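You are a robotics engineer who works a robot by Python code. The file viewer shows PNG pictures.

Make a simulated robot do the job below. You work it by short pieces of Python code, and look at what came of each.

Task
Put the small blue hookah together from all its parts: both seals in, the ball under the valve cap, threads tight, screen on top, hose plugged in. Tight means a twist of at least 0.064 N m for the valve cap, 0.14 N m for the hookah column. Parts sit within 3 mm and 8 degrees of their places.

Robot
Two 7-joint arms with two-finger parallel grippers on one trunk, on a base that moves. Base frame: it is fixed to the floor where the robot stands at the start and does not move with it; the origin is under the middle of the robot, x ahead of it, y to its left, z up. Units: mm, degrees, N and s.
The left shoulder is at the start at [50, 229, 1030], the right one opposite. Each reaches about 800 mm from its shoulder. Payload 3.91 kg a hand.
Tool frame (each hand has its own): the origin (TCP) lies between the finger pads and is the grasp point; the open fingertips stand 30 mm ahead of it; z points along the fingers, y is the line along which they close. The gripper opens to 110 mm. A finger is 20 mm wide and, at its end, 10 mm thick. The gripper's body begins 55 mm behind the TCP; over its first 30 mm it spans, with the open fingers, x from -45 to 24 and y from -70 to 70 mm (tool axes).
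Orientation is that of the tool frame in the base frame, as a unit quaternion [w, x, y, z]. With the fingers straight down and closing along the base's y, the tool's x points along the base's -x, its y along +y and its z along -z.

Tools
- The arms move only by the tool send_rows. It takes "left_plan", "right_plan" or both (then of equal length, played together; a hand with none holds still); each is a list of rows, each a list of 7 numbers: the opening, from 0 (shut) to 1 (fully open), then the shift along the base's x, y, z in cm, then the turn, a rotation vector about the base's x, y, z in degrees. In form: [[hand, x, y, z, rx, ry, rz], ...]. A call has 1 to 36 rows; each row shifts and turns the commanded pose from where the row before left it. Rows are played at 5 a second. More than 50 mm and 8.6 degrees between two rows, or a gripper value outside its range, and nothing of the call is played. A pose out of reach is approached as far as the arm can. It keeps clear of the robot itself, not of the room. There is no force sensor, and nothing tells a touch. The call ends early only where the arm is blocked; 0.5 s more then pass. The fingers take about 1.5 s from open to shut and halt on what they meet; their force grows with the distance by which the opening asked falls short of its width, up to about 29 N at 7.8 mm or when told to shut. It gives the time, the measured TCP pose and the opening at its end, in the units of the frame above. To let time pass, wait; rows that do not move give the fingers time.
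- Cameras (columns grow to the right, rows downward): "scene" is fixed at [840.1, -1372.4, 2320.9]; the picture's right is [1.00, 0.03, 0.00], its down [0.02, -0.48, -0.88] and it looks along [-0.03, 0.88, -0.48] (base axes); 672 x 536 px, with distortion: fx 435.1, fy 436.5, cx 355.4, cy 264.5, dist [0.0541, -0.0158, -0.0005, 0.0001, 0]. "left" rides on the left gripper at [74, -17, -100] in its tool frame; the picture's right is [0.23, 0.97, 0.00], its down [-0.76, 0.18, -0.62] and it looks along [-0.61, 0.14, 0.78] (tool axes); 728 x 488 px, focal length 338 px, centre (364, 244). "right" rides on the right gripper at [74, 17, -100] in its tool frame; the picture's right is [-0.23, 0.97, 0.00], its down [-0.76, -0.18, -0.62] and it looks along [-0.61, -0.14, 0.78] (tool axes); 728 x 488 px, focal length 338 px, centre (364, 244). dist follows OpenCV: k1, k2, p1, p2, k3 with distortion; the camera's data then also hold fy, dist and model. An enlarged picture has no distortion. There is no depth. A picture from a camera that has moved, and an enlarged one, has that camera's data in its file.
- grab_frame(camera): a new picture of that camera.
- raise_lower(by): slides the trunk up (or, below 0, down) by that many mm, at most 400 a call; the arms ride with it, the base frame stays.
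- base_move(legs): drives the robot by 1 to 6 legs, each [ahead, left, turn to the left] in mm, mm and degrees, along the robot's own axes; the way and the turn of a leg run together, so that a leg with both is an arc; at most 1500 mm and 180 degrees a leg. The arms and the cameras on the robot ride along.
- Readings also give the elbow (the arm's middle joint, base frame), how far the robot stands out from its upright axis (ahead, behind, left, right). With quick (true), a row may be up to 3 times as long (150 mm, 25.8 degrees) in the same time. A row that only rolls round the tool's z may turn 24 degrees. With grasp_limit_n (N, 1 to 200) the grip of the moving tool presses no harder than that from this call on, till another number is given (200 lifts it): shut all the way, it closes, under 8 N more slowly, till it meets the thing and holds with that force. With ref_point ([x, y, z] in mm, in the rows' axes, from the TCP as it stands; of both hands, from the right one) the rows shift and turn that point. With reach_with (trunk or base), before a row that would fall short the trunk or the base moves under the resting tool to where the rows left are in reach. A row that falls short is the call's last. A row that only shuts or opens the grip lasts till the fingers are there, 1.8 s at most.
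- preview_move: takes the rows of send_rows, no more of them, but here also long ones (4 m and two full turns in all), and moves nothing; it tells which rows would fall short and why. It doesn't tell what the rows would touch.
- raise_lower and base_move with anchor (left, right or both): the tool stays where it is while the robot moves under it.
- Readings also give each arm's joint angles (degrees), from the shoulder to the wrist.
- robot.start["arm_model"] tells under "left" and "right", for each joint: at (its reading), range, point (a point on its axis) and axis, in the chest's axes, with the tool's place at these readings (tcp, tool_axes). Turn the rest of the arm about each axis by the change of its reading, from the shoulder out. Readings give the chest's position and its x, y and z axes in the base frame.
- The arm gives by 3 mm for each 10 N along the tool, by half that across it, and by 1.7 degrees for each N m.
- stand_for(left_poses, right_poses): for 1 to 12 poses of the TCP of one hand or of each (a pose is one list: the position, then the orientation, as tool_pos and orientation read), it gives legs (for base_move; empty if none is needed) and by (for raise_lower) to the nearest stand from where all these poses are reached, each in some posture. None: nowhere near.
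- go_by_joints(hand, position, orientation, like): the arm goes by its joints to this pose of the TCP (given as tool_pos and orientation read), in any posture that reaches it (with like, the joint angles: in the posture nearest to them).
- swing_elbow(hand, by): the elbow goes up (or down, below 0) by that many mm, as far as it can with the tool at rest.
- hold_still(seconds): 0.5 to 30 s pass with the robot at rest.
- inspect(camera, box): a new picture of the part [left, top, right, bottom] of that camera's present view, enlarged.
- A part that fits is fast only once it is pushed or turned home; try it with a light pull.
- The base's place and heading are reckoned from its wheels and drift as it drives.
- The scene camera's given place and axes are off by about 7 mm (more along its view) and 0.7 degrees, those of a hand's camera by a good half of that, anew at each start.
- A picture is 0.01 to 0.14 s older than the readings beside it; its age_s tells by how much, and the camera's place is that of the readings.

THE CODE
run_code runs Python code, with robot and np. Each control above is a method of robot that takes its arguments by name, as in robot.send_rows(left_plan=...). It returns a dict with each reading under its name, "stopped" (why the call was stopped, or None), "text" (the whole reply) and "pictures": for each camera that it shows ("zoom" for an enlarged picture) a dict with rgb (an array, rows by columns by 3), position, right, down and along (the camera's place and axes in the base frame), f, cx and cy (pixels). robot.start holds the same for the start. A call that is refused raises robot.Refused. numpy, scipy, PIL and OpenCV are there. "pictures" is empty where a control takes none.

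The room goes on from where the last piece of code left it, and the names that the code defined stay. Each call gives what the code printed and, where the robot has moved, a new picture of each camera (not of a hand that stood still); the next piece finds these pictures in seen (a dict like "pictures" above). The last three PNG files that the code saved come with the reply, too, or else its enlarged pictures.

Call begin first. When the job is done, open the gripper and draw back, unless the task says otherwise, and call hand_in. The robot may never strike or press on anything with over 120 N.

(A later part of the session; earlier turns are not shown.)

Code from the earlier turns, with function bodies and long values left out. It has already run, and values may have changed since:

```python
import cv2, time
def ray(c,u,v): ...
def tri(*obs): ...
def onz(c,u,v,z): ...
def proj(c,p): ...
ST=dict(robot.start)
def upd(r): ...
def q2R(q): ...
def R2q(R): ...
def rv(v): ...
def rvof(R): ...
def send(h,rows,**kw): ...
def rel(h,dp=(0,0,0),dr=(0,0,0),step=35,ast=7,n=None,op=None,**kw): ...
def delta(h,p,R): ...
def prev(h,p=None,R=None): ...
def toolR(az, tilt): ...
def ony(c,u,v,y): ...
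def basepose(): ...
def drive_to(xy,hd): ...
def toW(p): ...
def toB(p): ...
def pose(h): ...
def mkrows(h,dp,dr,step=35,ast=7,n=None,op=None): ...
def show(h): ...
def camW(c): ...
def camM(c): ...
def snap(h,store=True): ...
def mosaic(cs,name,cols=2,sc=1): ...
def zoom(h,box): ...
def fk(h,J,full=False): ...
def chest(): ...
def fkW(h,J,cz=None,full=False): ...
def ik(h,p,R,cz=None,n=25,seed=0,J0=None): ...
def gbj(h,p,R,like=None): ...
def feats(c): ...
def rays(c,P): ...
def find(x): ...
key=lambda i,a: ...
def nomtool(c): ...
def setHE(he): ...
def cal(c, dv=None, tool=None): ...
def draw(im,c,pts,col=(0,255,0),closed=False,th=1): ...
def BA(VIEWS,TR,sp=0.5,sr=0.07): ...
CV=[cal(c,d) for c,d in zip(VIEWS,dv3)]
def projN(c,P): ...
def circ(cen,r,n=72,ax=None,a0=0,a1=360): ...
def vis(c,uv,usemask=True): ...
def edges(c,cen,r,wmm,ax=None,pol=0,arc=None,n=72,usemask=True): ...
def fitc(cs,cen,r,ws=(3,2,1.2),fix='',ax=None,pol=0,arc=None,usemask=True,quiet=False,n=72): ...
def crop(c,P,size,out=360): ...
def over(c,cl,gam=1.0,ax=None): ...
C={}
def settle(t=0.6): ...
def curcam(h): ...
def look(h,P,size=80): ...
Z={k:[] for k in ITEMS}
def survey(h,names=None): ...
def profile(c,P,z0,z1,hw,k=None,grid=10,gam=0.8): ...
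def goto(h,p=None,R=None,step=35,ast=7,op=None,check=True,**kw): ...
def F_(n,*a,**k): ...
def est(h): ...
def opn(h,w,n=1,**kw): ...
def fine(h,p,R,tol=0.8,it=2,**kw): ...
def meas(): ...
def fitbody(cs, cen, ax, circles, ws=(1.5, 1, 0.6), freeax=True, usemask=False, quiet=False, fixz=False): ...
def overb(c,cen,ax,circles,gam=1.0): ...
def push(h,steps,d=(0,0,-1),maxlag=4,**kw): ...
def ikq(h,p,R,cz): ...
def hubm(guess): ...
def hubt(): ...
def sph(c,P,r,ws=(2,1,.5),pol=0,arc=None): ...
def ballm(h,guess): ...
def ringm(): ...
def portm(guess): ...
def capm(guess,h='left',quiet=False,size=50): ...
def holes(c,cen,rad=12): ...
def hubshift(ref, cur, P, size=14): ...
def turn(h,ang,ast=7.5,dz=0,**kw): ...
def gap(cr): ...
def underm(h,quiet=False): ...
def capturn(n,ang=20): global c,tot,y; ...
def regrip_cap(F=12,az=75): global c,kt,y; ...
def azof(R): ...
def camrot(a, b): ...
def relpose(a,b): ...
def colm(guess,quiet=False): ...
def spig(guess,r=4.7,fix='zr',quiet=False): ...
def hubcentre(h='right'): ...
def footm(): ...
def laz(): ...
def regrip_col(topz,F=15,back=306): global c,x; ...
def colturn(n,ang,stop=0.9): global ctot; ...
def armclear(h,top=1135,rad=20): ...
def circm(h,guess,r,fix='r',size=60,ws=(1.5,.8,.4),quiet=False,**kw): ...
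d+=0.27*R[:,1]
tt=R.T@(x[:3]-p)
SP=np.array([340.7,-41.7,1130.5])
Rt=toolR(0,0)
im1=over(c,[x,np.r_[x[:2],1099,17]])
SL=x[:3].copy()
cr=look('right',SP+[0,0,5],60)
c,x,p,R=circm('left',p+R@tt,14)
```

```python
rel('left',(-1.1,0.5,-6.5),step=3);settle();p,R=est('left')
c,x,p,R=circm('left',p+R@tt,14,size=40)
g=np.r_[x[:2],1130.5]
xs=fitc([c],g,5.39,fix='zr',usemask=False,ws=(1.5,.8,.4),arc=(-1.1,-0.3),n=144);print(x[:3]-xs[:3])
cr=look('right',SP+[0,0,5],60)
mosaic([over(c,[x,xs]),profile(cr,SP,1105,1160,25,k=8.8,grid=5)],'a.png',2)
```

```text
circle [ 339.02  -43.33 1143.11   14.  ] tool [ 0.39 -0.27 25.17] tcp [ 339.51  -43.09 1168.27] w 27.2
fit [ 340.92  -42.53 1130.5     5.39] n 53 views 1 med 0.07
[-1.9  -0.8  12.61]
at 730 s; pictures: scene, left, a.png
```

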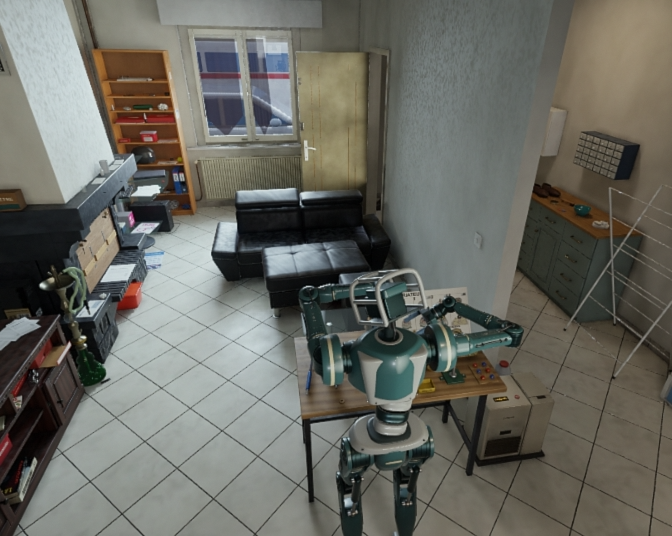

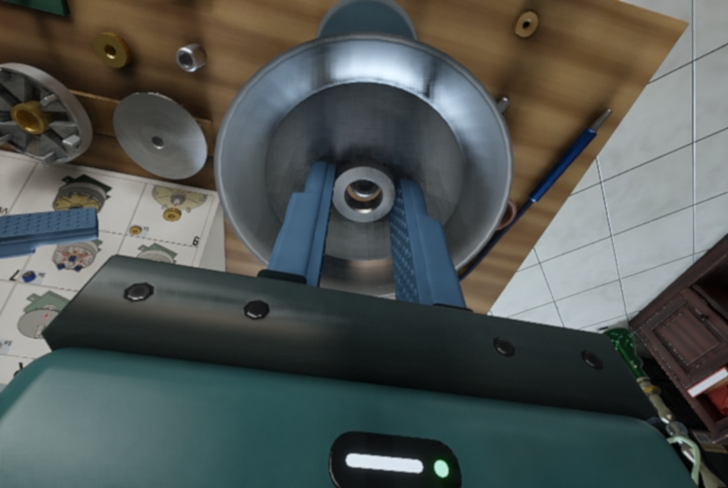

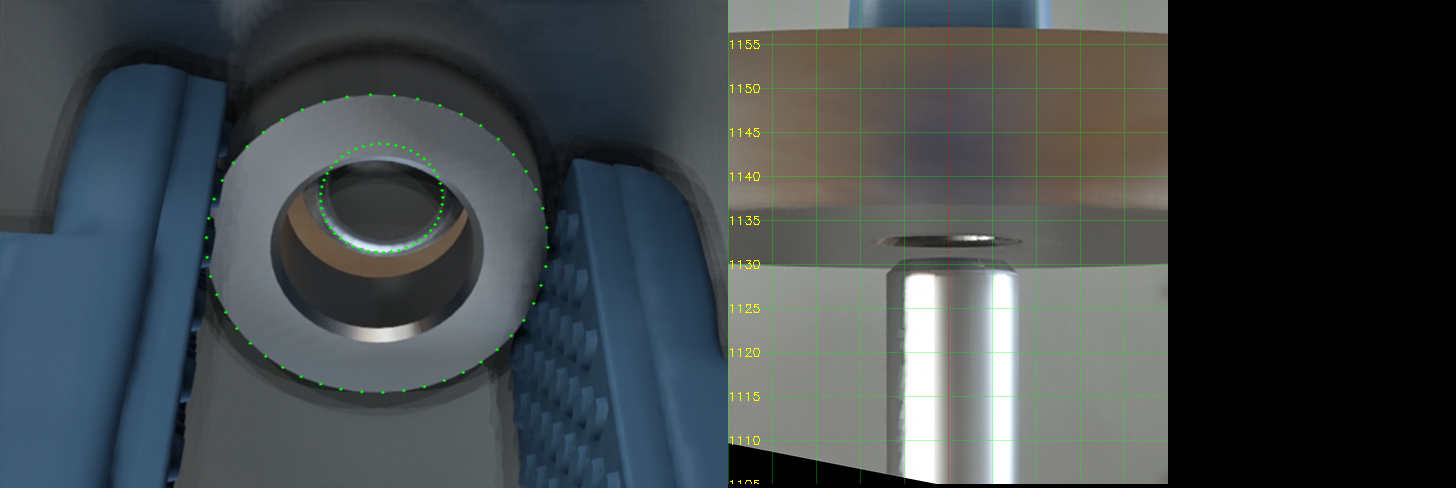

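```python
rel('left',(0.6,0.8,-1));settle()
push('left',[3,3,4,5,5,5,3,2,2,2,2],maxlag=2.5)
cr=look('right',SP+[0,0,-20],150);p,R=est('left');c,x,p,R=circm('left',p+R@tt,14,size=60)
mosaic([c,profile(cr,SP,1070,1150,70,k=5,grid=10)],'a.png',2)
```

```text
cmd 3.0 lag 0.3 [ 340.28  -42.23 1163.46] [-0.    0.07 -0.01] 27.2
cmd 6.0 lag 0.6 [ 341.77  -42.75 1160.82] [ 0.01  0.05 -0.02] 27.2
cmd 10.0 lag 0.1 [ 341.01  -41.99 1156.29] [ 0.07  0.11 -0.04] 27.2
cmd 15.0 lag 0.7 [ 341.37  -42.72 1151.94] [ 0.03  0.1  -0.04] 27.2
cmd 20.0 lag -0.1 [ 341.    -43.27 1146.1 ] [-0.09  0.05  0.01] 27.2
cmd 25.0 lag 0.2 [ 340.22  -42.81 1141.44] [-0.05 -0.07  0.38] 27.2
cmd 28.0 lag -0.1 [ 340.33  -41.9  1138.13] [-0.12  0.08  0.47] 27.2
cmd 30.0 lag 0.0 [ 340.23  -42.05 1136.25] [-0.12  0.05  0.42] 27.2
cmd 32.0 lag 2.3 [ 340.98  -42.61 1136.51] [-0.15 -0.13  0.44] 27.2
cmd 34.0 lag 4.3 [ 340.84  -42.63 1136.47] [-0.16 -0.15  0.44] 27.2
circle [ 340.31  -42.97 1111.55   14.  ] tool [ 0.52 -0.3  24.92] tcp [ 340.84  -42.63 1136.47] w 27.2
at 737 s; pictures: scene, left, a.png
```

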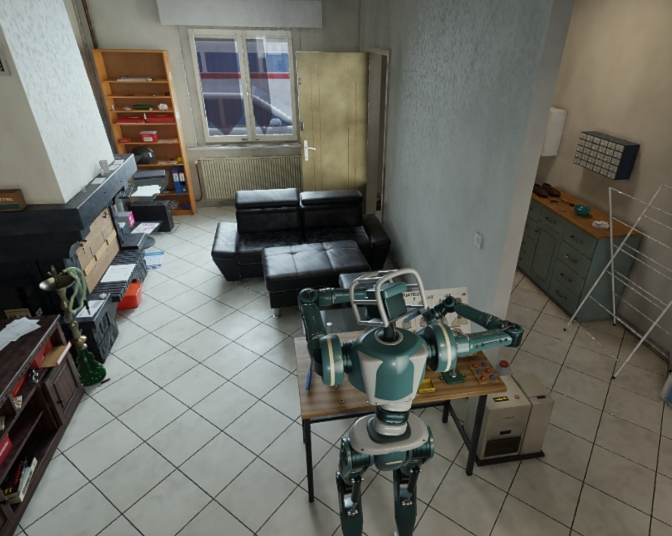

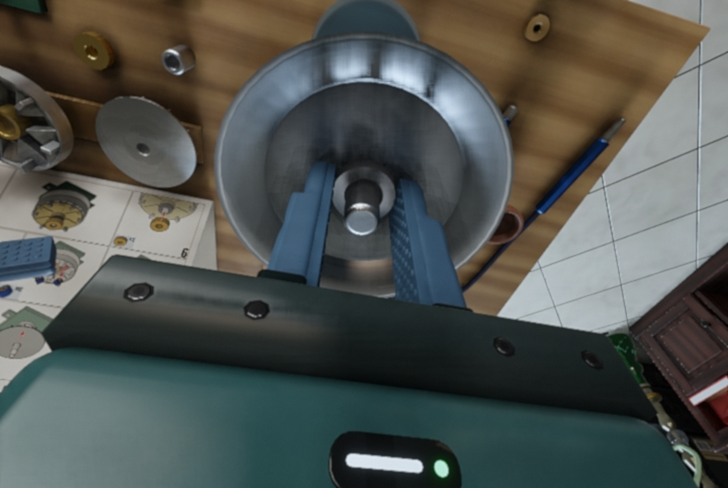

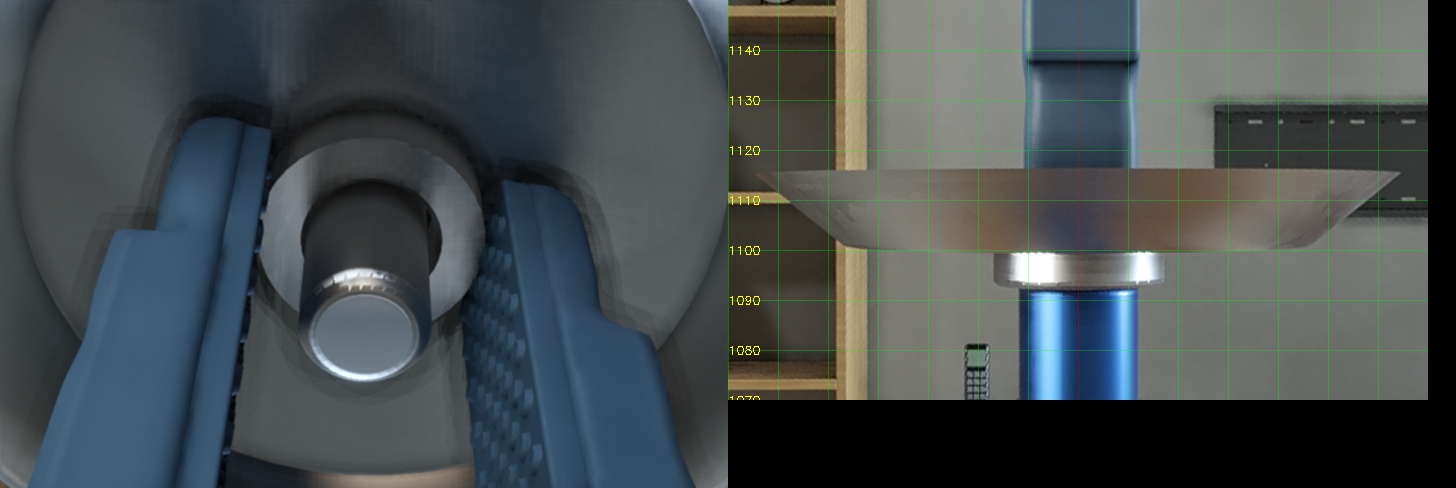

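```python
rel('left',(0,0,3.5));opn('left',44);settle(0.8);rel('left',(0,0,60),step=12);settle()
c,x,p,R=circm('left',SP,5.39,fix='zr',size=150);im0=over(c,[x])
goto('left',[430,130,1190],toolR(-10,5));goto('left',[520,130,1090],toolR(-10,25))
upd(robot.raise_lower(by=-110));show('left');show('right')
G0=np.array([715.7,100.3,816.3]);Rg=toolR(-12,38)
print(ikq('left',[703,103,834],Rg,ST['chest position'][2]))
goto('left',np.array([703,103,834])-70*Rg[:,2],Rg,step=20);settle();show('left')
c=look('left',G0-[0,0,8],110)
F_('grom_o',[c],G0,9.8,fix='zr',usemask=False,ws=(1.5,.8,.4))
def topview(c,cen,hw,z,k=4,grid=10):
    xs=np.arange(hw,-hw,-1/k);Q=np.stack(np.broadcast_arrays(cen[0]+xs[:,None],cen[1]+xs[None,:],z),-1).astype(float)
    uv=projN(c,Q.reshape(-1,3)).reshape(len(xs),len(xs),2).astype(np.float32)
    im=cv2.remap((255*(c['rgb']/255.)**0.8).astype(np.uint8),uv[...,0],uv[...,1],cv2.INTER_CUBIC);o=im.copy()
    for X in np.arange(np.ceil((cen[0]-hw)/grid)*grid,cen[0]+hw,grid):
        y=int(round((cen[0]+hw-X)*k));cv2.line(o,(0,y),(im.shape[1],y),(0,255,0),1);cv2.putText(im,'%d'%X,(0,y+4),0,0.35,(255,255,0),1);cv2.putText(o,'%d'%X,(0,y+4),0,0.35,(255,255,0),1)
    for Y in np.arange(np.ceil((cen[1]-hw)/grid)*grid,cen[1]+hw,grid):
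        x=int(round((cen[1]+hw-Y)*k));cv2.line(o,(x,0),(x,im.shape[0]),(0,255,0),1);cv2.putText(im,'%d'%Y,(x-10,10),0,0.35,(255,255,0),1);cv2.putText(o,'%d'%Y,(x-10,10),0,0.35,(255,255,0),1)
    return cv2.addWeighted(im,0.7,o,0.3,0)
mosaic([im0,over(c,[C['grom_o']]),topview(Z['grom'][0],G0,60,804.5),topview(CV[13],G0,60,804.5)],'a.png',2)
```

```text
circle [ 340.71  -42.53 1130.5     5.39] tool [-0.91 -1.64 65.25] tcp [ 339.91  -40.96 1195.75] w 44.2
left [520.44 129.83 977.2 ] z [0.416, -0.069, -0.907] y [0.17, 0.985, 0.003] w 44.2 J [92.3, 39.3, -89.7, 104.9, 71.2, -77.5, 57.9] elb [ 302.  411. 1142.] chest z 1133.4
right [ 350.59 -215.39 1016.7 ] z [-0.004, 0.863, -0.506] y [-1.0, -0.005, -0.001] w 109.9 J [56.1, 83.8, -58.4, 120.3, 140.3, -60.2, -70.5] elb [  96. -541. 1113.] chest z 1133.4
(36, [68.0, 13.0, -74.0, 49.0, 49.0, -49.0, 30.0], [333.0, 280.0, 1024.0])
left [660.46 113.23 889.2 ] z [0.599, -0.126, -0.791] y [0.207, 0.978, 0.001] w 44.2 J [81.2, 25.4, -92.8, 72.7, 57.4, -52.5, 46.8] elb [ 328.  345. 1086.] chest z 1130.8
grom_o fit [716.31 100.58 816.3    9.8 ] n 69 views 1 med 0.15
at 749 s; pictures: scene, right, left, a.png
```

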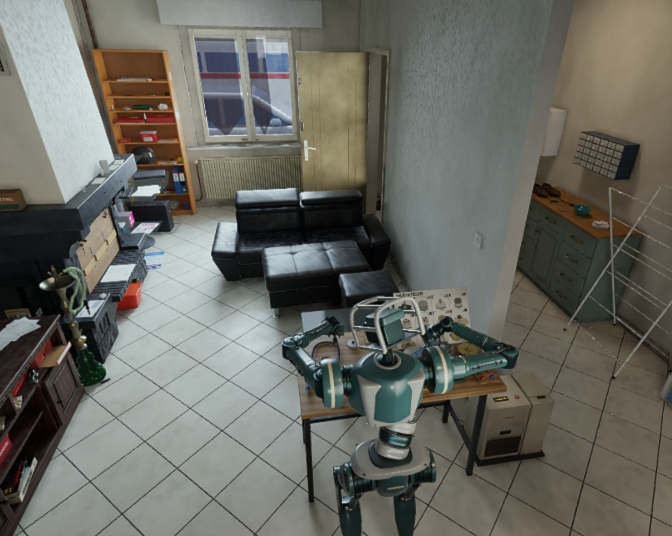

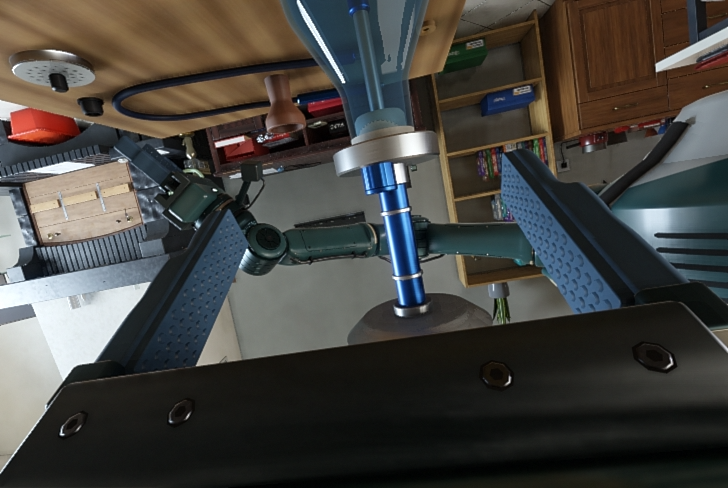

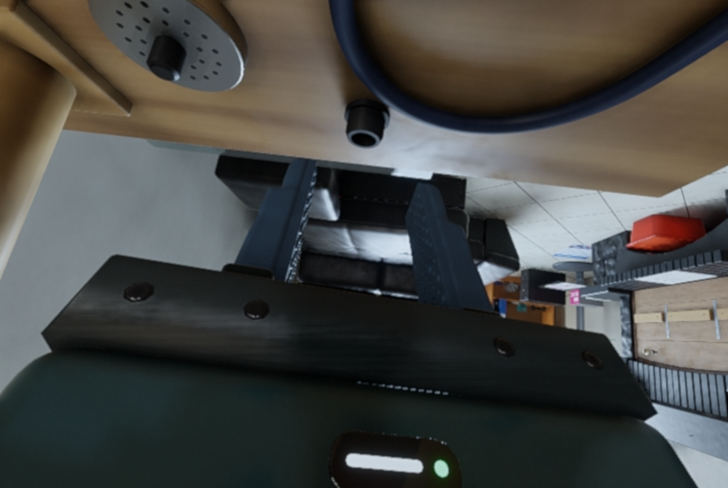

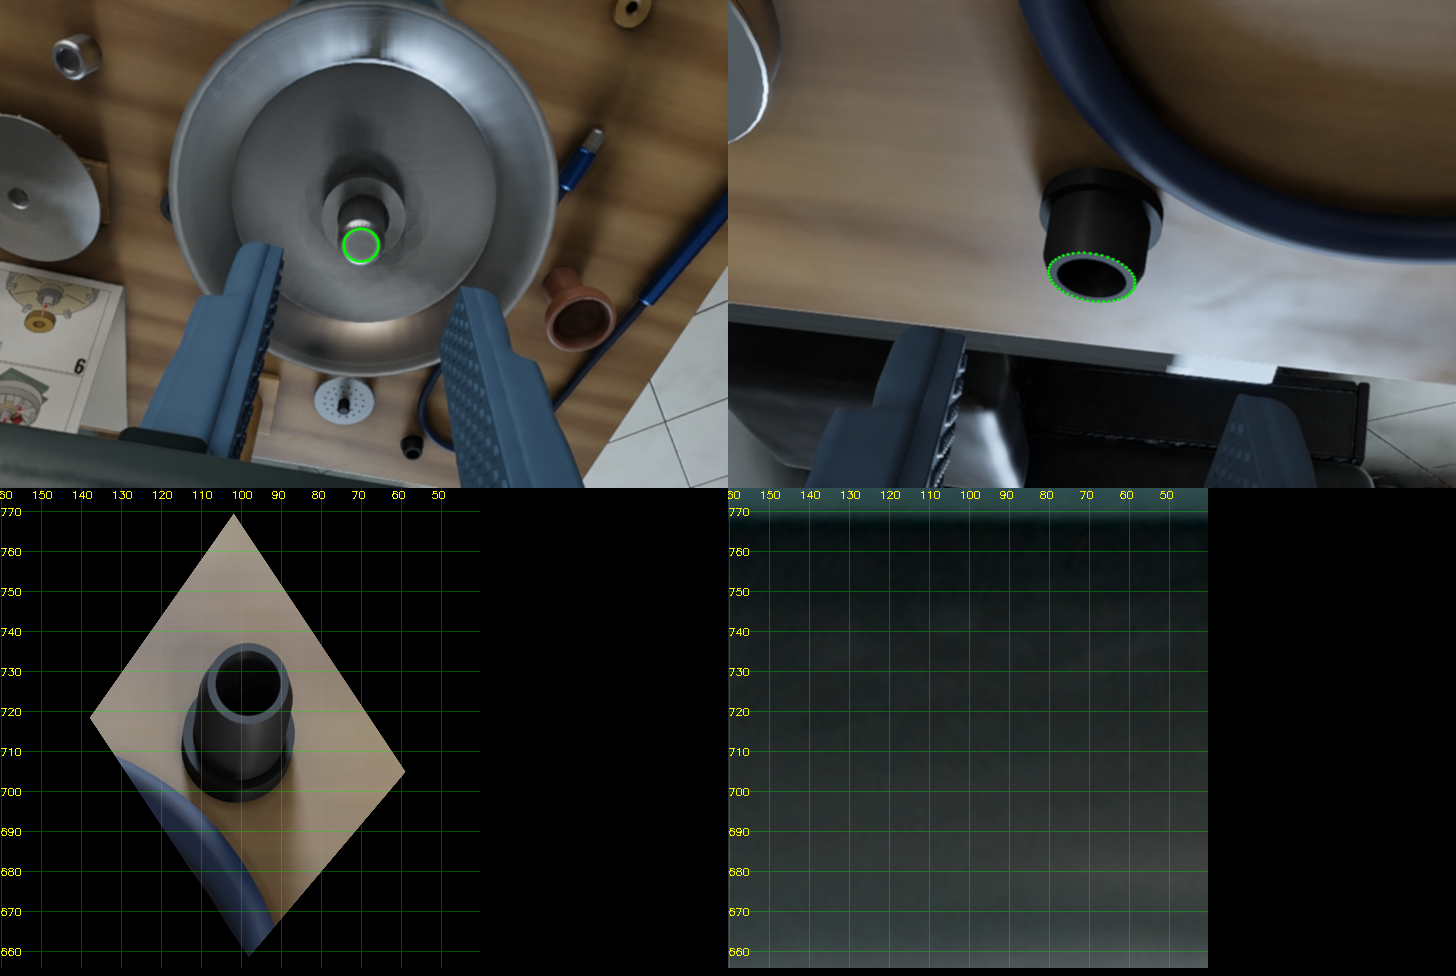

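```python
u=np.array([np.cos(np.radians(-12)),np.sin(np.radians(-12)),0]);G0=np.array([715.9,100.4,816.3])
Pg=np.r_[(G0-12.3*u)[:2],834.3]
p,R=est('left');rel('left',Pg+[0,0,22]-p,rvof(Rg@R.T),step=10,op=34/110);settle()
c,x,p,R=circm('left',G0,9.8,fix='zr');lat=(x[:3]-p)@R[:,1];print(lat,p-Pg)
d=Pg+[0,0,6]-p;d+=R[:,1]*(lat+0.27-d@R[:,1]);rel('left',d,step=4);settle()
c,x,p,R=circm('left',G0,9.8,fix='zr');lat=(x[:3]-p)@R[:,1];print(lat,p-Pg)
d=Pg-p;d+=R[:,1]*(lat+0.27-d@R[:,1]);rel('left',d,step=3);settle()
c,x,p,R=circm('left',G0,9.8,fix='zr');lat=(x[:3]-p)@R[:,1];print(lat,p-Pg)
cr=look('right',G0,70)
mosaic([over(c,[x],0.7),profile(cr,G0,790,850,35,k=8,grid=5)],'a.png',2)
```

```text
circle [715.08 100.05 816.3    9.8 ] tool [13.9  -0.18 38.11] tcp [702.75 102.85 854.85] w 34.1
-0.18060180515004878 [-1.12 -0.1  20.55]
circle [713.17 100.72 816.3    9.8 ] tool [ 8.79 -0.23 24.93] tcp [704.88 102.72 841.32] w 34.1
-0.22527413104347788 [ 1.01 -0.24  7.02]
circle [715.87 100.45 816.3    9.8 ] tool [ 2.57  0.09 21.95] tcp [704.54 102.76 835.13] w 34.1
0.0910535826077269 [ 0.67 -0.2   0.83]
at 754 s; pictures: scene, left, a.png
```

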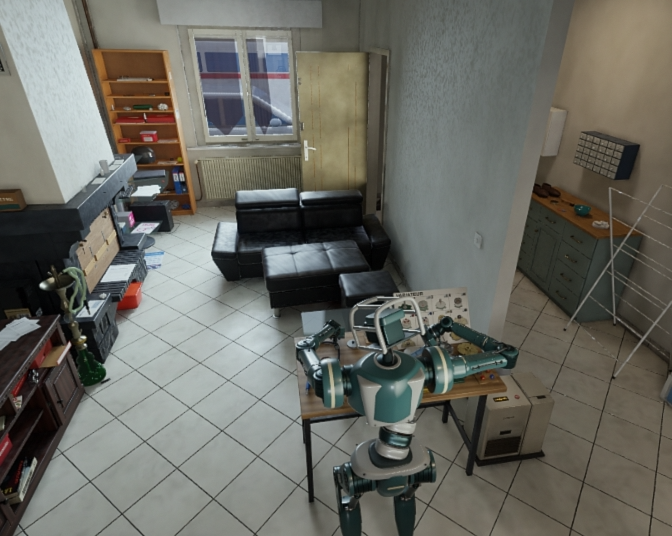

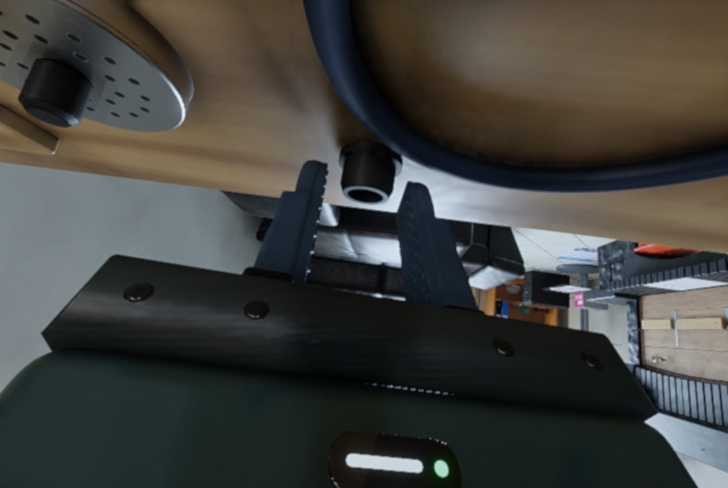

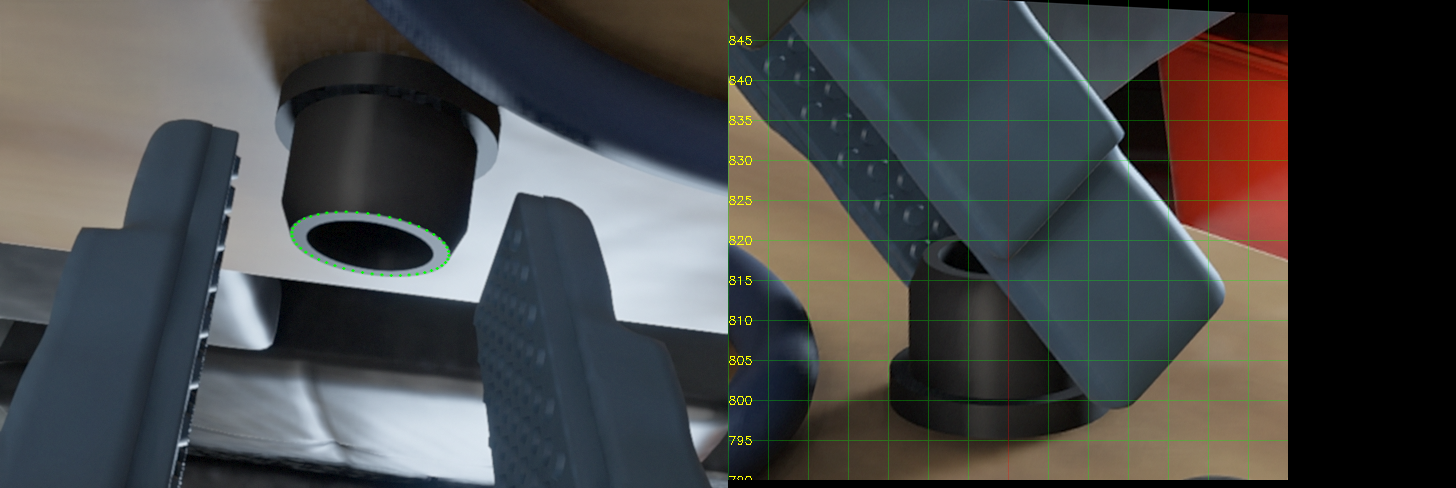

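```python
opn('left',0,grasp_limit_n=25);settle(1.2)
GROM=[(0,9.8,0,None),(0,7.85,0,None),(-17.5,14,0,(0.3,1.1))]
def gromm(guess,ax=(0,0,1),ws=(1.2,.7,.4)):
    p,R=est('left');c=look('left',np.array(guess)-[0,0,8],55);cen,ax=fitbody([c],guess,ax,GROM,ws=ws);print('tool',R.T@(cen-p),'tcp',p,ST['left_grip_width']);return c,cen,ax,p,R
c0,cen,ax,p,R=gromm(x[:3]);gt=R.T@(cen-p);im0=overb(c0,cen,ax,GROM,0.7)
rel('left',(0,0,25),step=4);settle();p,R=est('left');c,cen,ax,p,R=gromm(p+R@gt);gt=R.T@(cen-p);ga=R.T@ax
mosaic([im0,overb(c,cen,ax,GROM,0.7)],'a.png',2)
```

```text
body [712.95 100.56 817.63] tilt xy deg [ 0.32 -0.21] n 271 med 0.072
tool [ 4.04 -0.4  19.16] tcp [704.53 102.75 835.18] 22.6
body [712.13 100.85 843.35] tilt xy deg [-0.04  0.03] n 285 med 0.115
tool [ 4.4  -0.52 18.39] tcp [704.48 103.   860.53] 22.6
at 759 s; pictures: scene, left, a.png
```

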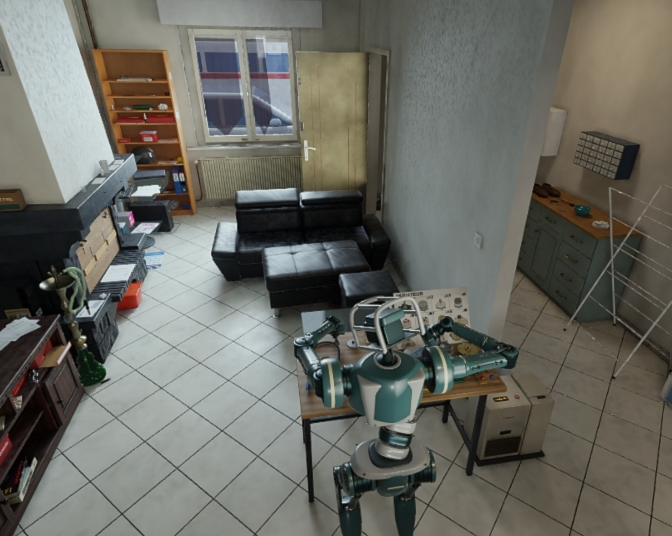

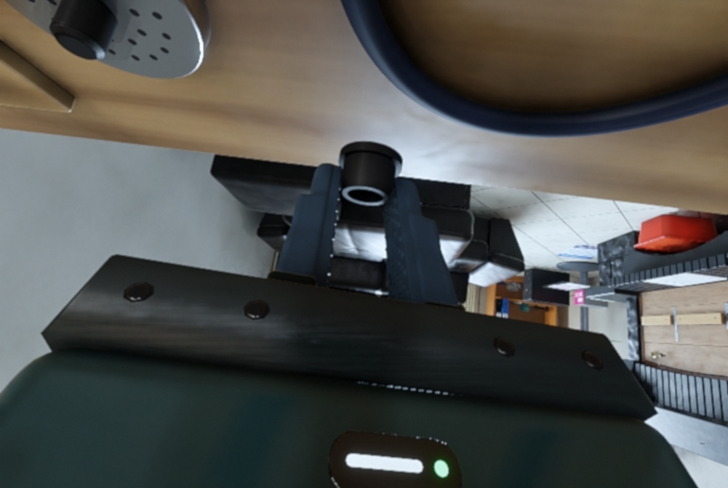

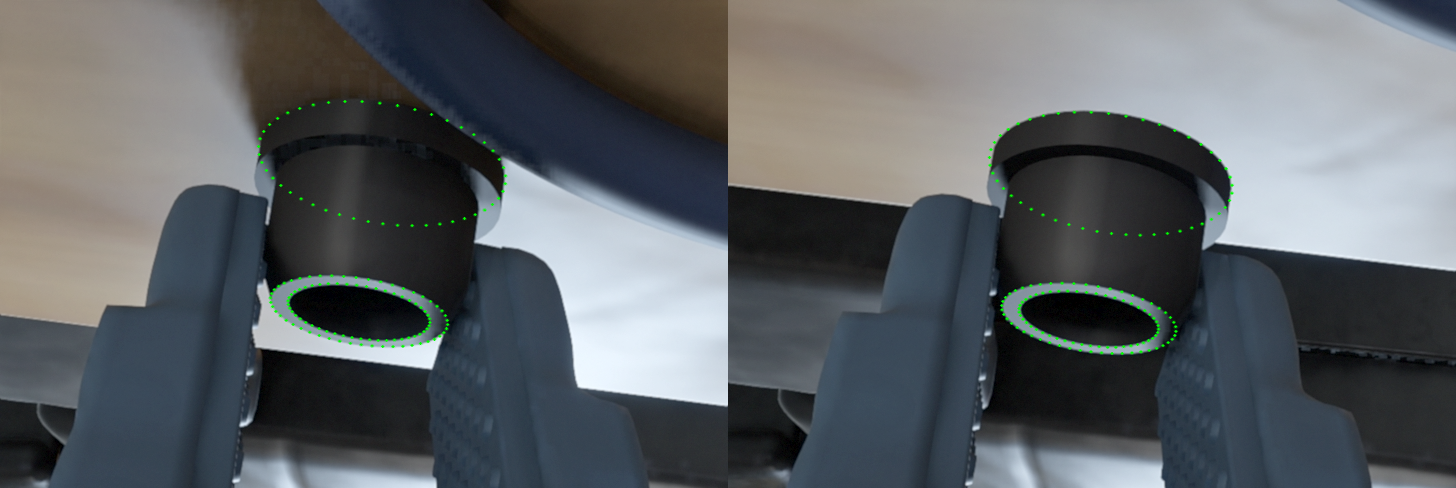

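```python
gt=np.array([2.6,-0.3,21.8])
goto('left',[680,110,930],Rg,step=20);goto('left',[540,130,1080],Rg,step=25)
upd(robot.raise_lower(by=110));show('left')
goto('right',[330,-205,1165],toolR(82,52));settle();show('right')
Rg2=toolR(-25,38);SP=np.array([340.7,-42.3,1130.5])
goto('left',[450,50,1215],Rg2,step=25)
goto('left',SP+[0,0,18+22]-Rg2@gt,Rg2,step=15);settle();show('left')
p,R=est('left');rel('left',SP+[0,0,18+6]-(p+R@gt),rvof(Rg2@R.T),step=5);settle();p,R=est('left');print(p+R@gt)
def two(P,z0,z1,hw=25,k=9,size=70):
    cl=look('left',[P[0],P[1],(z0+z1)/2],size);cr=look('right',[P[0],P[1],(z0+z1)/2],size);es=[]
    for c in(cl,cr):
        d=np.array(P[:2])-c['position'][:2];d/=np.linalg.norm(d);es.append(np.array([d[1],-d[0]]))
    print('right-of-picture dirs',es)
    mosaic([profile(cl,P,z0,z1,hw,k=k,grid=5,gam=0.65),profile(cr,P,z0,z1,hw,k=k,grid=5,gam=0.65)],'a.png',2);return cl,cr,np.array(es)
cl,cr,E=two(SP,1105,1165,k=12)
```

```text
left [ 539.42  128.6  1188.5 ] z [0.601, -0.126, -0.789] y [0.207, 0.978, 0.001] w 22.6 J [100.7, 40.9, -85.0, 106.2, 70.4, -77.0, 55.5] elb [ 291.  415. 1287.] chest z 1239.4
right [ 332.09 -205.96 1164.6 ] z [0.109, 0.782, -0.614] y [-0.991, 0.134, -0.006] w 109.9 J [66.3, 88.1, -56.7, 130.5, 131.4, -58.5, -47.7] elb [  79. -543. 1235.] chest z 1239.4
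left [ 329.8  -38.9 1189. ] z [0.557, -0.261, -0.788] y [0.422, 0.906, -0.002] w 22.6 J [107.6, 15.4, -81.1, 129.8, 73.7, -89.6, 91.0] elb [ 336.  293. 1338.] chest z 1240.7
[ 339.81  -40.84 1154.58]
right-of-picture dirs [array([-0.32, -0.95]), array([ 0.99, -0.15])]
at 772 s; pictures: scene, right, left, a.png
```

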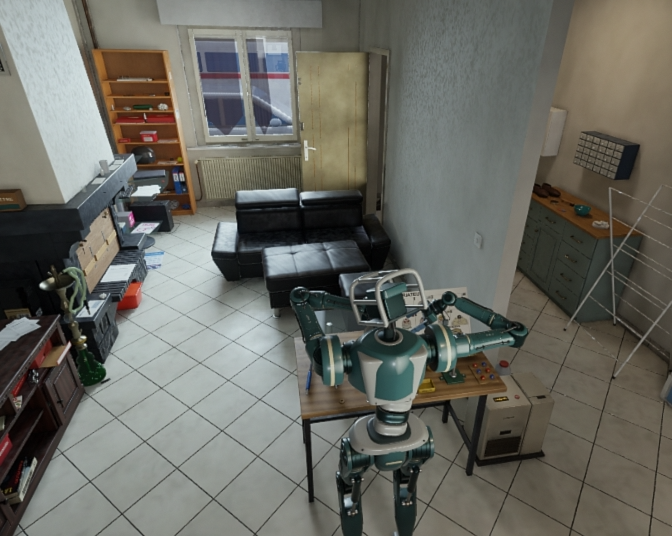

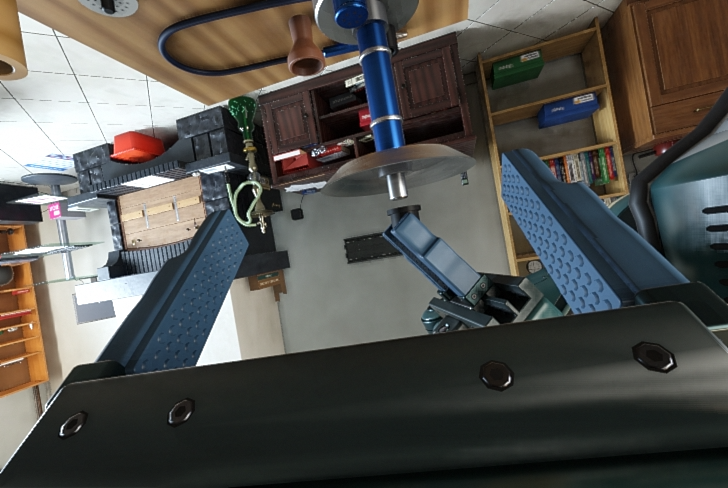

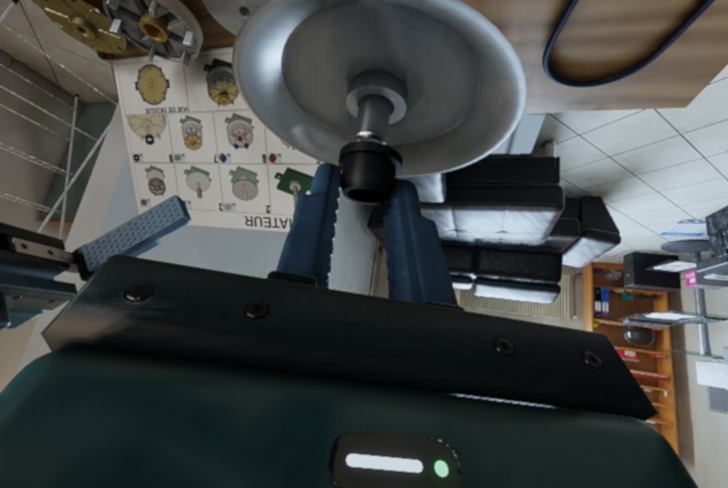

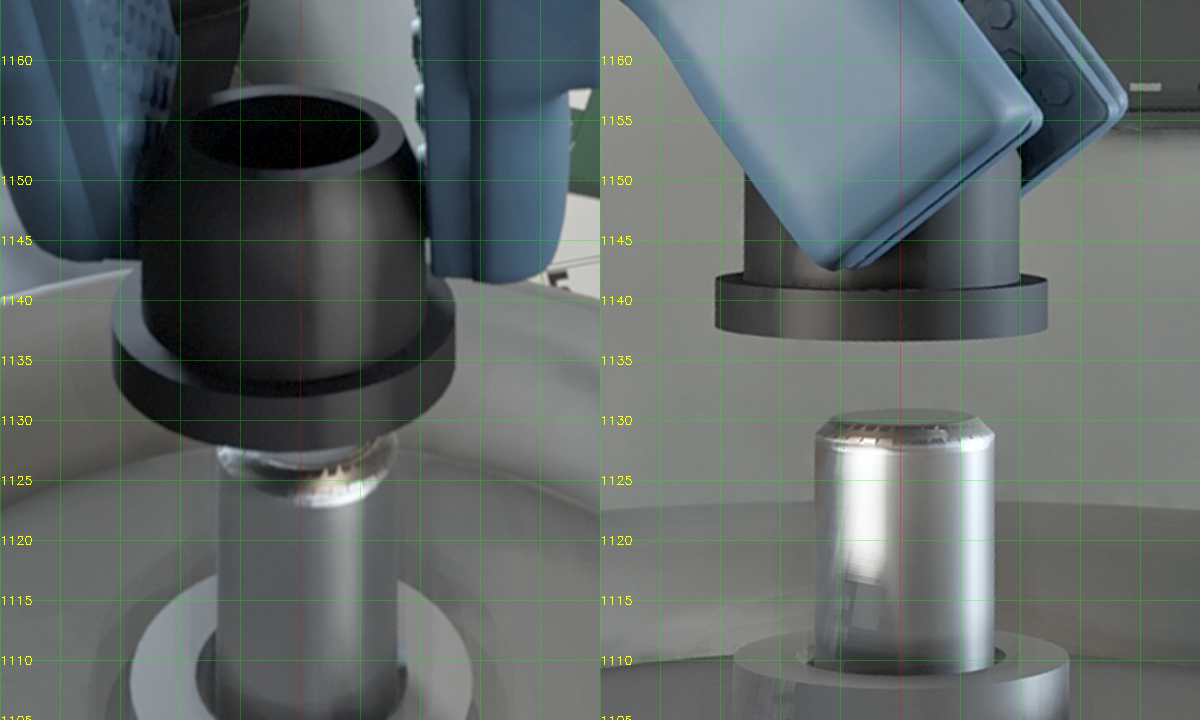

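```python
d=np.linalg.solve(E,[1.96,1.96]);rel('left',(d[0],d[1],-4.5),step=3);settle()
cl,cr,E=two(SP,1105,1165,k=12)
```

```text
right-of-picture dirs [array([-0.3 , -0.95]), array([ 0.99, -0.15])]
at 773 s; pictures: scene, left, a.png
```

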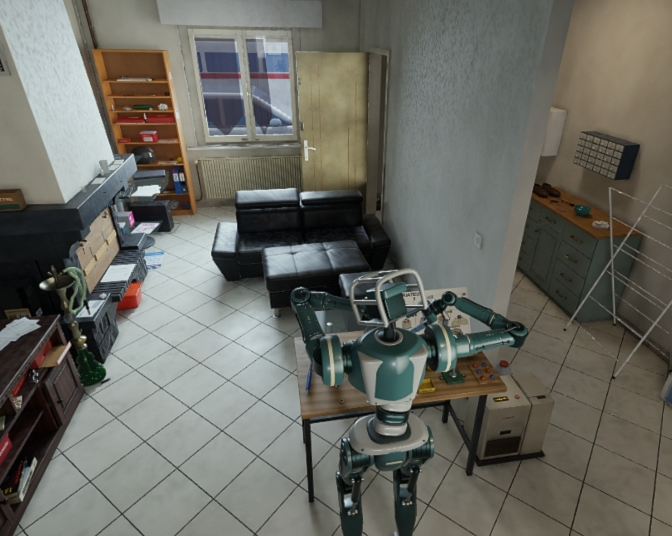

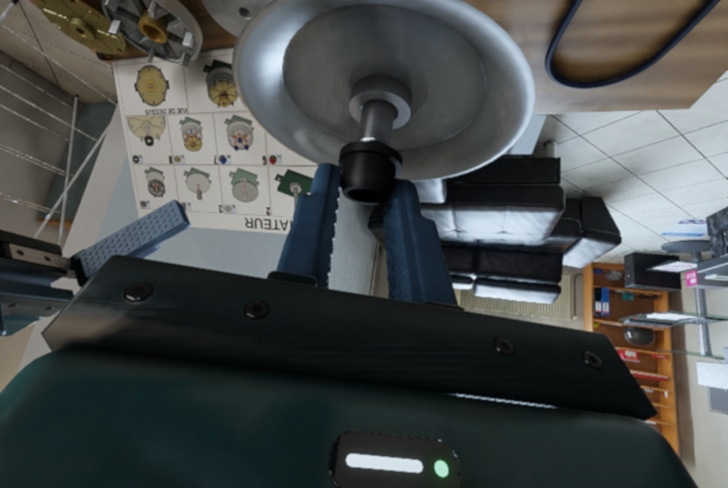

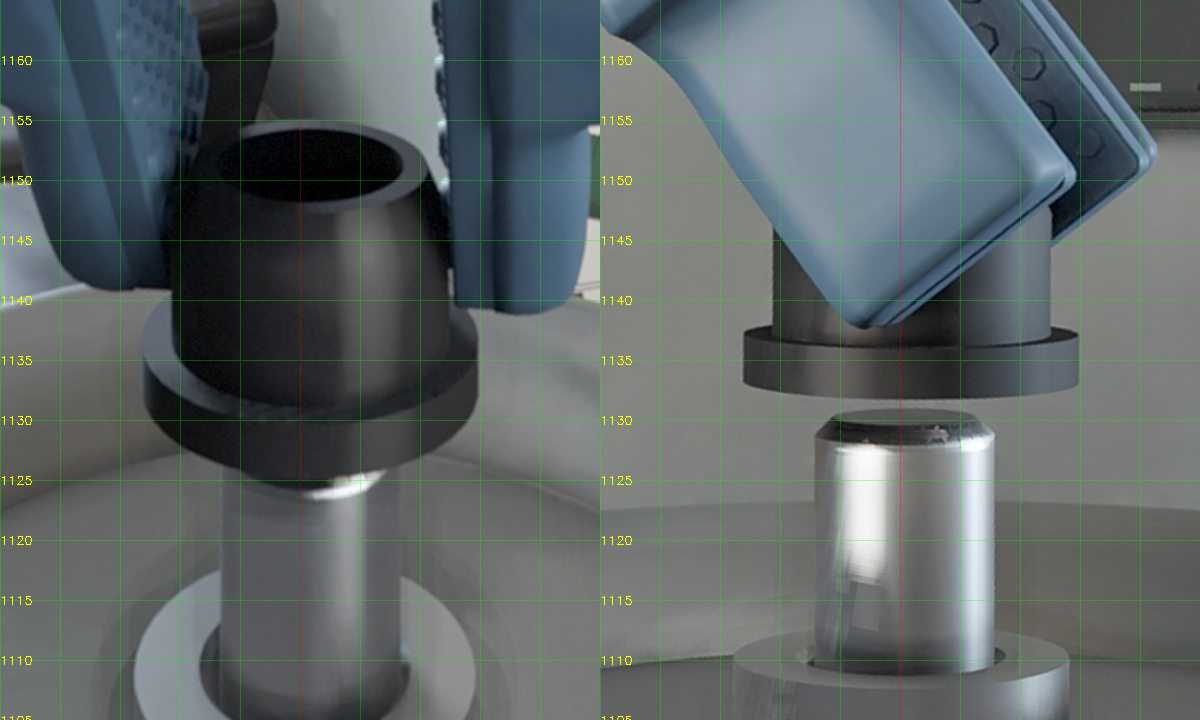

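```python
rel('left',(-0.5,0.1,-1));settle()
push('left',[3,3,3,3,3,3,2,2,2,2,2,2],maxlag=5.5)
cl,cr,E=two(SP,1100,1150,k=12)
```

```text
cmd 3.0 lag -0.2 [ 331.2   -39.24 1164.84] [ 0.02 -0.    0.01] 22.6
cmd 6.0 lag -0.1 [ 330.66  -38.65 1161.93] [ 0.44 -0.27 -0.05] 22.6
cmd 9.0 lag 0.1 [ 331.24  -38.85 1159.13] [ 0.44 -0.31 -0.03] 22.6
cmd 12.0 lag 0.5 [ 329.66  -37.72 1156.5 ] [ 0.37 -0.32 -0.05] 22.6
cmd 15.0 lag -0.6 [ 331.33  -38.45 1152.39] [ 0.38 -0.31 -0.06] 22.6
cmd 18.0 lag 0.2 [ 330.67  -38.91 1150.23] [ 0.4  -0.3  -0.05] 22.6
cmd 20.0 lag 0.0 [ 330.73  -38.41 1148.03] [ 0.46 -0.32 -0.01] 22.6
cmd 22.0 lag -0.1 [ 331.51  -38.29 1145.93] [ 0.38 -0.25 -0.05] 22.6
cmd 24.0 lag 1.9 [ 330.3   -37.77 1145.87] [ 0.22 -0.59  0.01] 22.6
cmd 26.0 lag 4.5 [ 330.61  -37.9  1146.48] [ 0.17 -0.68  0.06] 22.6
cmd 28.0 lag 6.6 [ 330.31  -38.37 1146.64] [ 0.06 -1.06  0.05] 22.6
right-of-picture dirs [array([-0.3 , -0.95]), array([ 0.99, -0.15])]
at 780 s; pictures: scene, left, a.png
```

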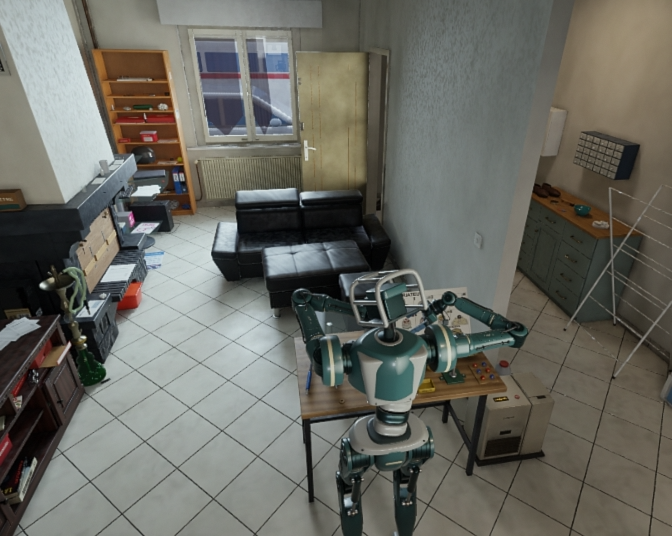

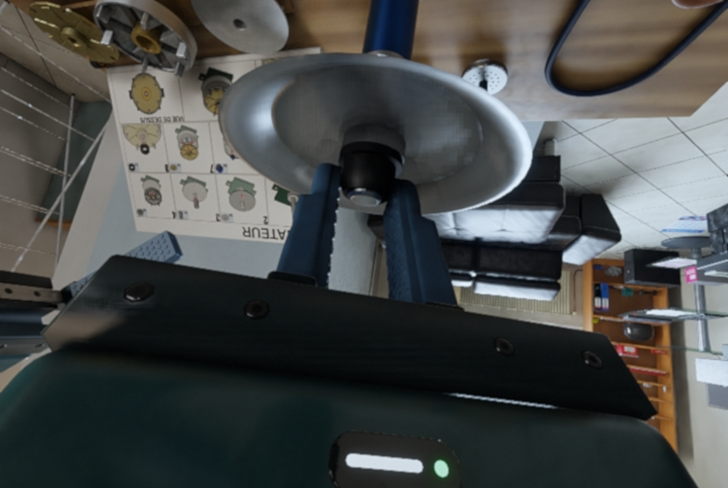

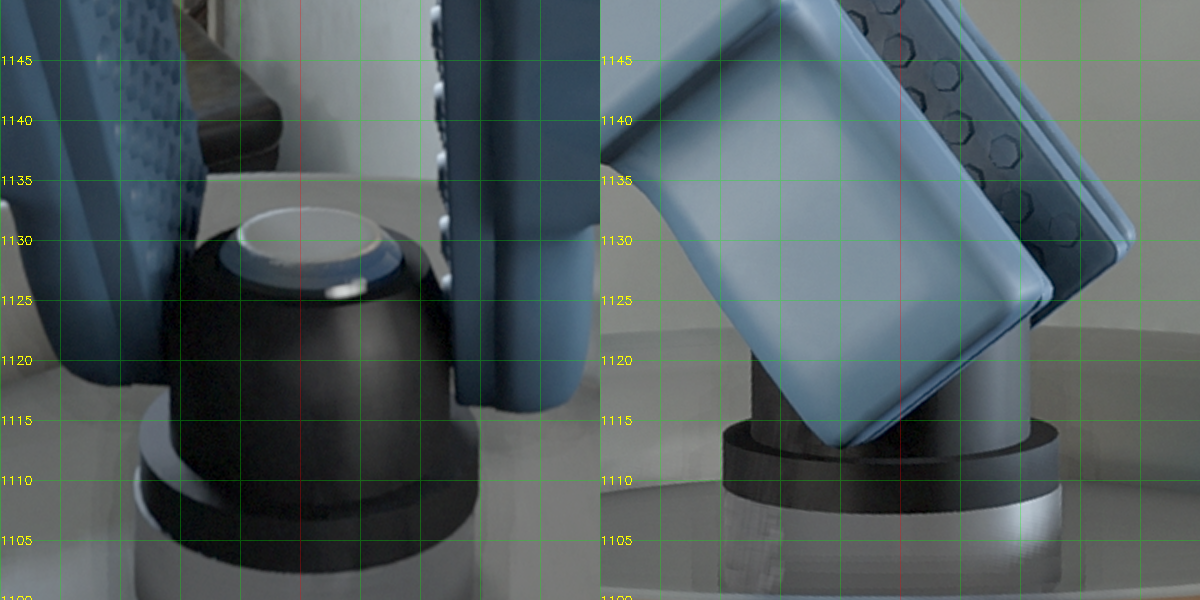

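```python
rel('left',(0,0,6),step=3);opn('left',40);settle(0.8);rel('left',-25*Rg2[:,2]+[0,0,30],step=10);settle()
cl,cr,E=two(SP,1100,1150,k=10)
for cz in(1240,1275):
  for t in(0,15,25):
    print(cz,t,ikq('left',[340,-42,1250],toolR(-10,t),cz),ikq('left',[481,179,885],toolR(-10,t),cz))
```

```text
right-of-picture dirs [array([-0.31, -0.95]), array([ 0.99, -0.15])]
1240 0 (22, [124.0, 9.0, -89.0, 94.0, 124.0, -93.0, 76.0], [305.0, 255.0, 1412.0]) (38, [69.0, 37.0, -90.0, 88.0, 73.0, -77.0, 43.0], [289.0, 399.0, 1147.0])
1240 15 (28, [127.0, 11.0, -89.0, 104.0, 112.0, -87.0, 84.0], [293.0, 267.0, 1426.0]) (44, [60.0, 43.0, -82.0, 100.0, 55.0, -71.0, 50.0], [256.0, 425.0, 1122.0])
1240 25 (30, [129.0, 12.0, -89.0, 111.0, 104.0, -85.0, 90.0], [286.0, 271.0, 1434.0]) (38, [54.0, 46.0, -79.0, 106.0, 42.0, -66.0, 55.0], [234.0, 437.0, 1108.0])
1275 0 (25, [120.0, 9.0, -91.0, 98.0, 120.0, -90.0, 79.0], [315.0, 257.0, 1430.0]) (40, [63.0, 35.0, -87.0, 84.0, 69.0, -75.0, 41.0], [284.0, 391.0, 1158.0])
1275 15 (31, [124.0, 11.0, -91.0, 108.0, 108.0, -84.0, 87.0], [304.0, 267.0, 1446.0]) (46, [53.0, 41.0, -79.0, 96.0, 50.0, -69.0, 48.0], [248.0, 416.0, 1131.0])
1275 25 (29, [126.0, 11.0, -91.0, 115.0, 100.0, -82.0, 94.0], [297.0, 268.0, 1455.0]) (43, [46.0, 44.0, -73.0, 101.0, 37.0, -65.0, 51.0], [222.0, 427.0, 1113.0])
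at 785 s; pictures: scene, left, a.png
```

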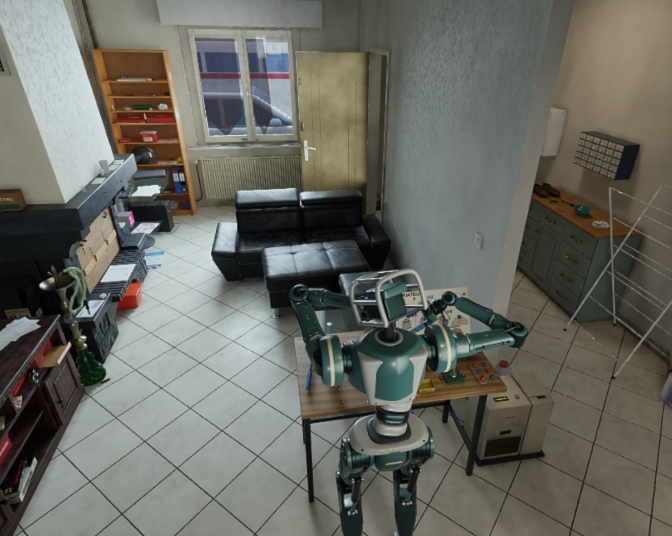

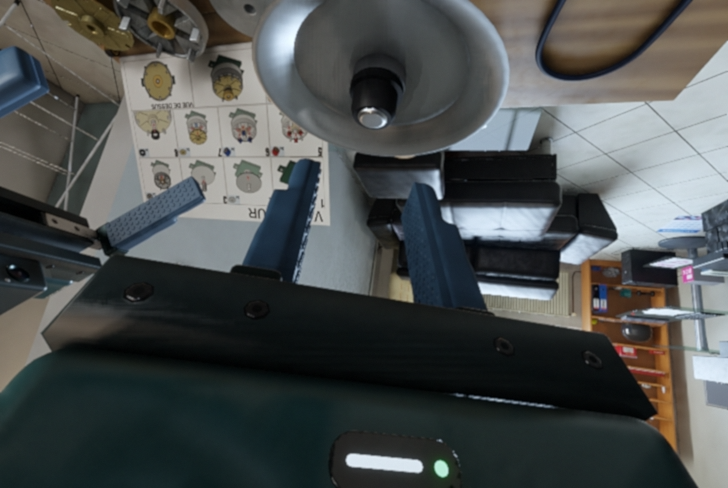

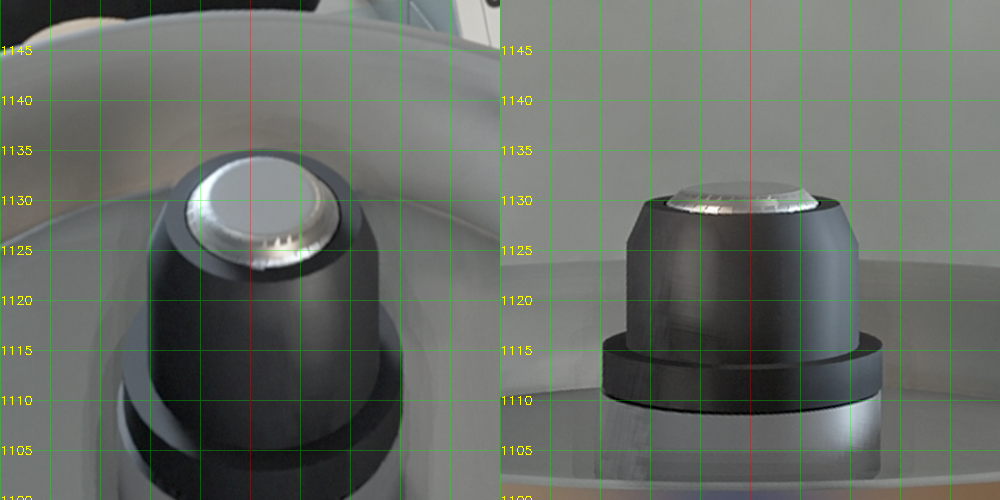

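```python
Rb=toolR(-10,0);BW=np.array([481.7,178.7,870.])
goto('left',[400,80,1220],toolR(-15,15),op=76/110);goto('left',[478,178,1080],Rb);goto('left',[BW[0],BW[1],935],Rb,step=20);settle();show('left')
c=look('left',BW-[0,0,15],100);cr=look('right',BW-[0,0,35],100)
F_('bowl_i',[c],C['bowl_i'][:3],22.14,fix='z',usemask=False,ws=(1.5,.8,.4))
mosaic([over(c,[C['bowl_i']]),profile(cr,BW,785,885,40,k=5,grid=5)],'a.png',2)
```

```text
left [481.4  179.67 937.2 ] z [-0.001, 0.002, -1.0] y [0.175, 0.985, 0.001] w 76.2 J [77.9, 38.6, -94.1, 91.9, 80.0, -78.8, 44.4] elb [ 297.  404. 1189.] chest z 1243.9
bowl_i fit [482.56 179.   869.47  22.36] n 29 views 1 med 0.11
at 791 s; pictures: scene, left, a.png
```

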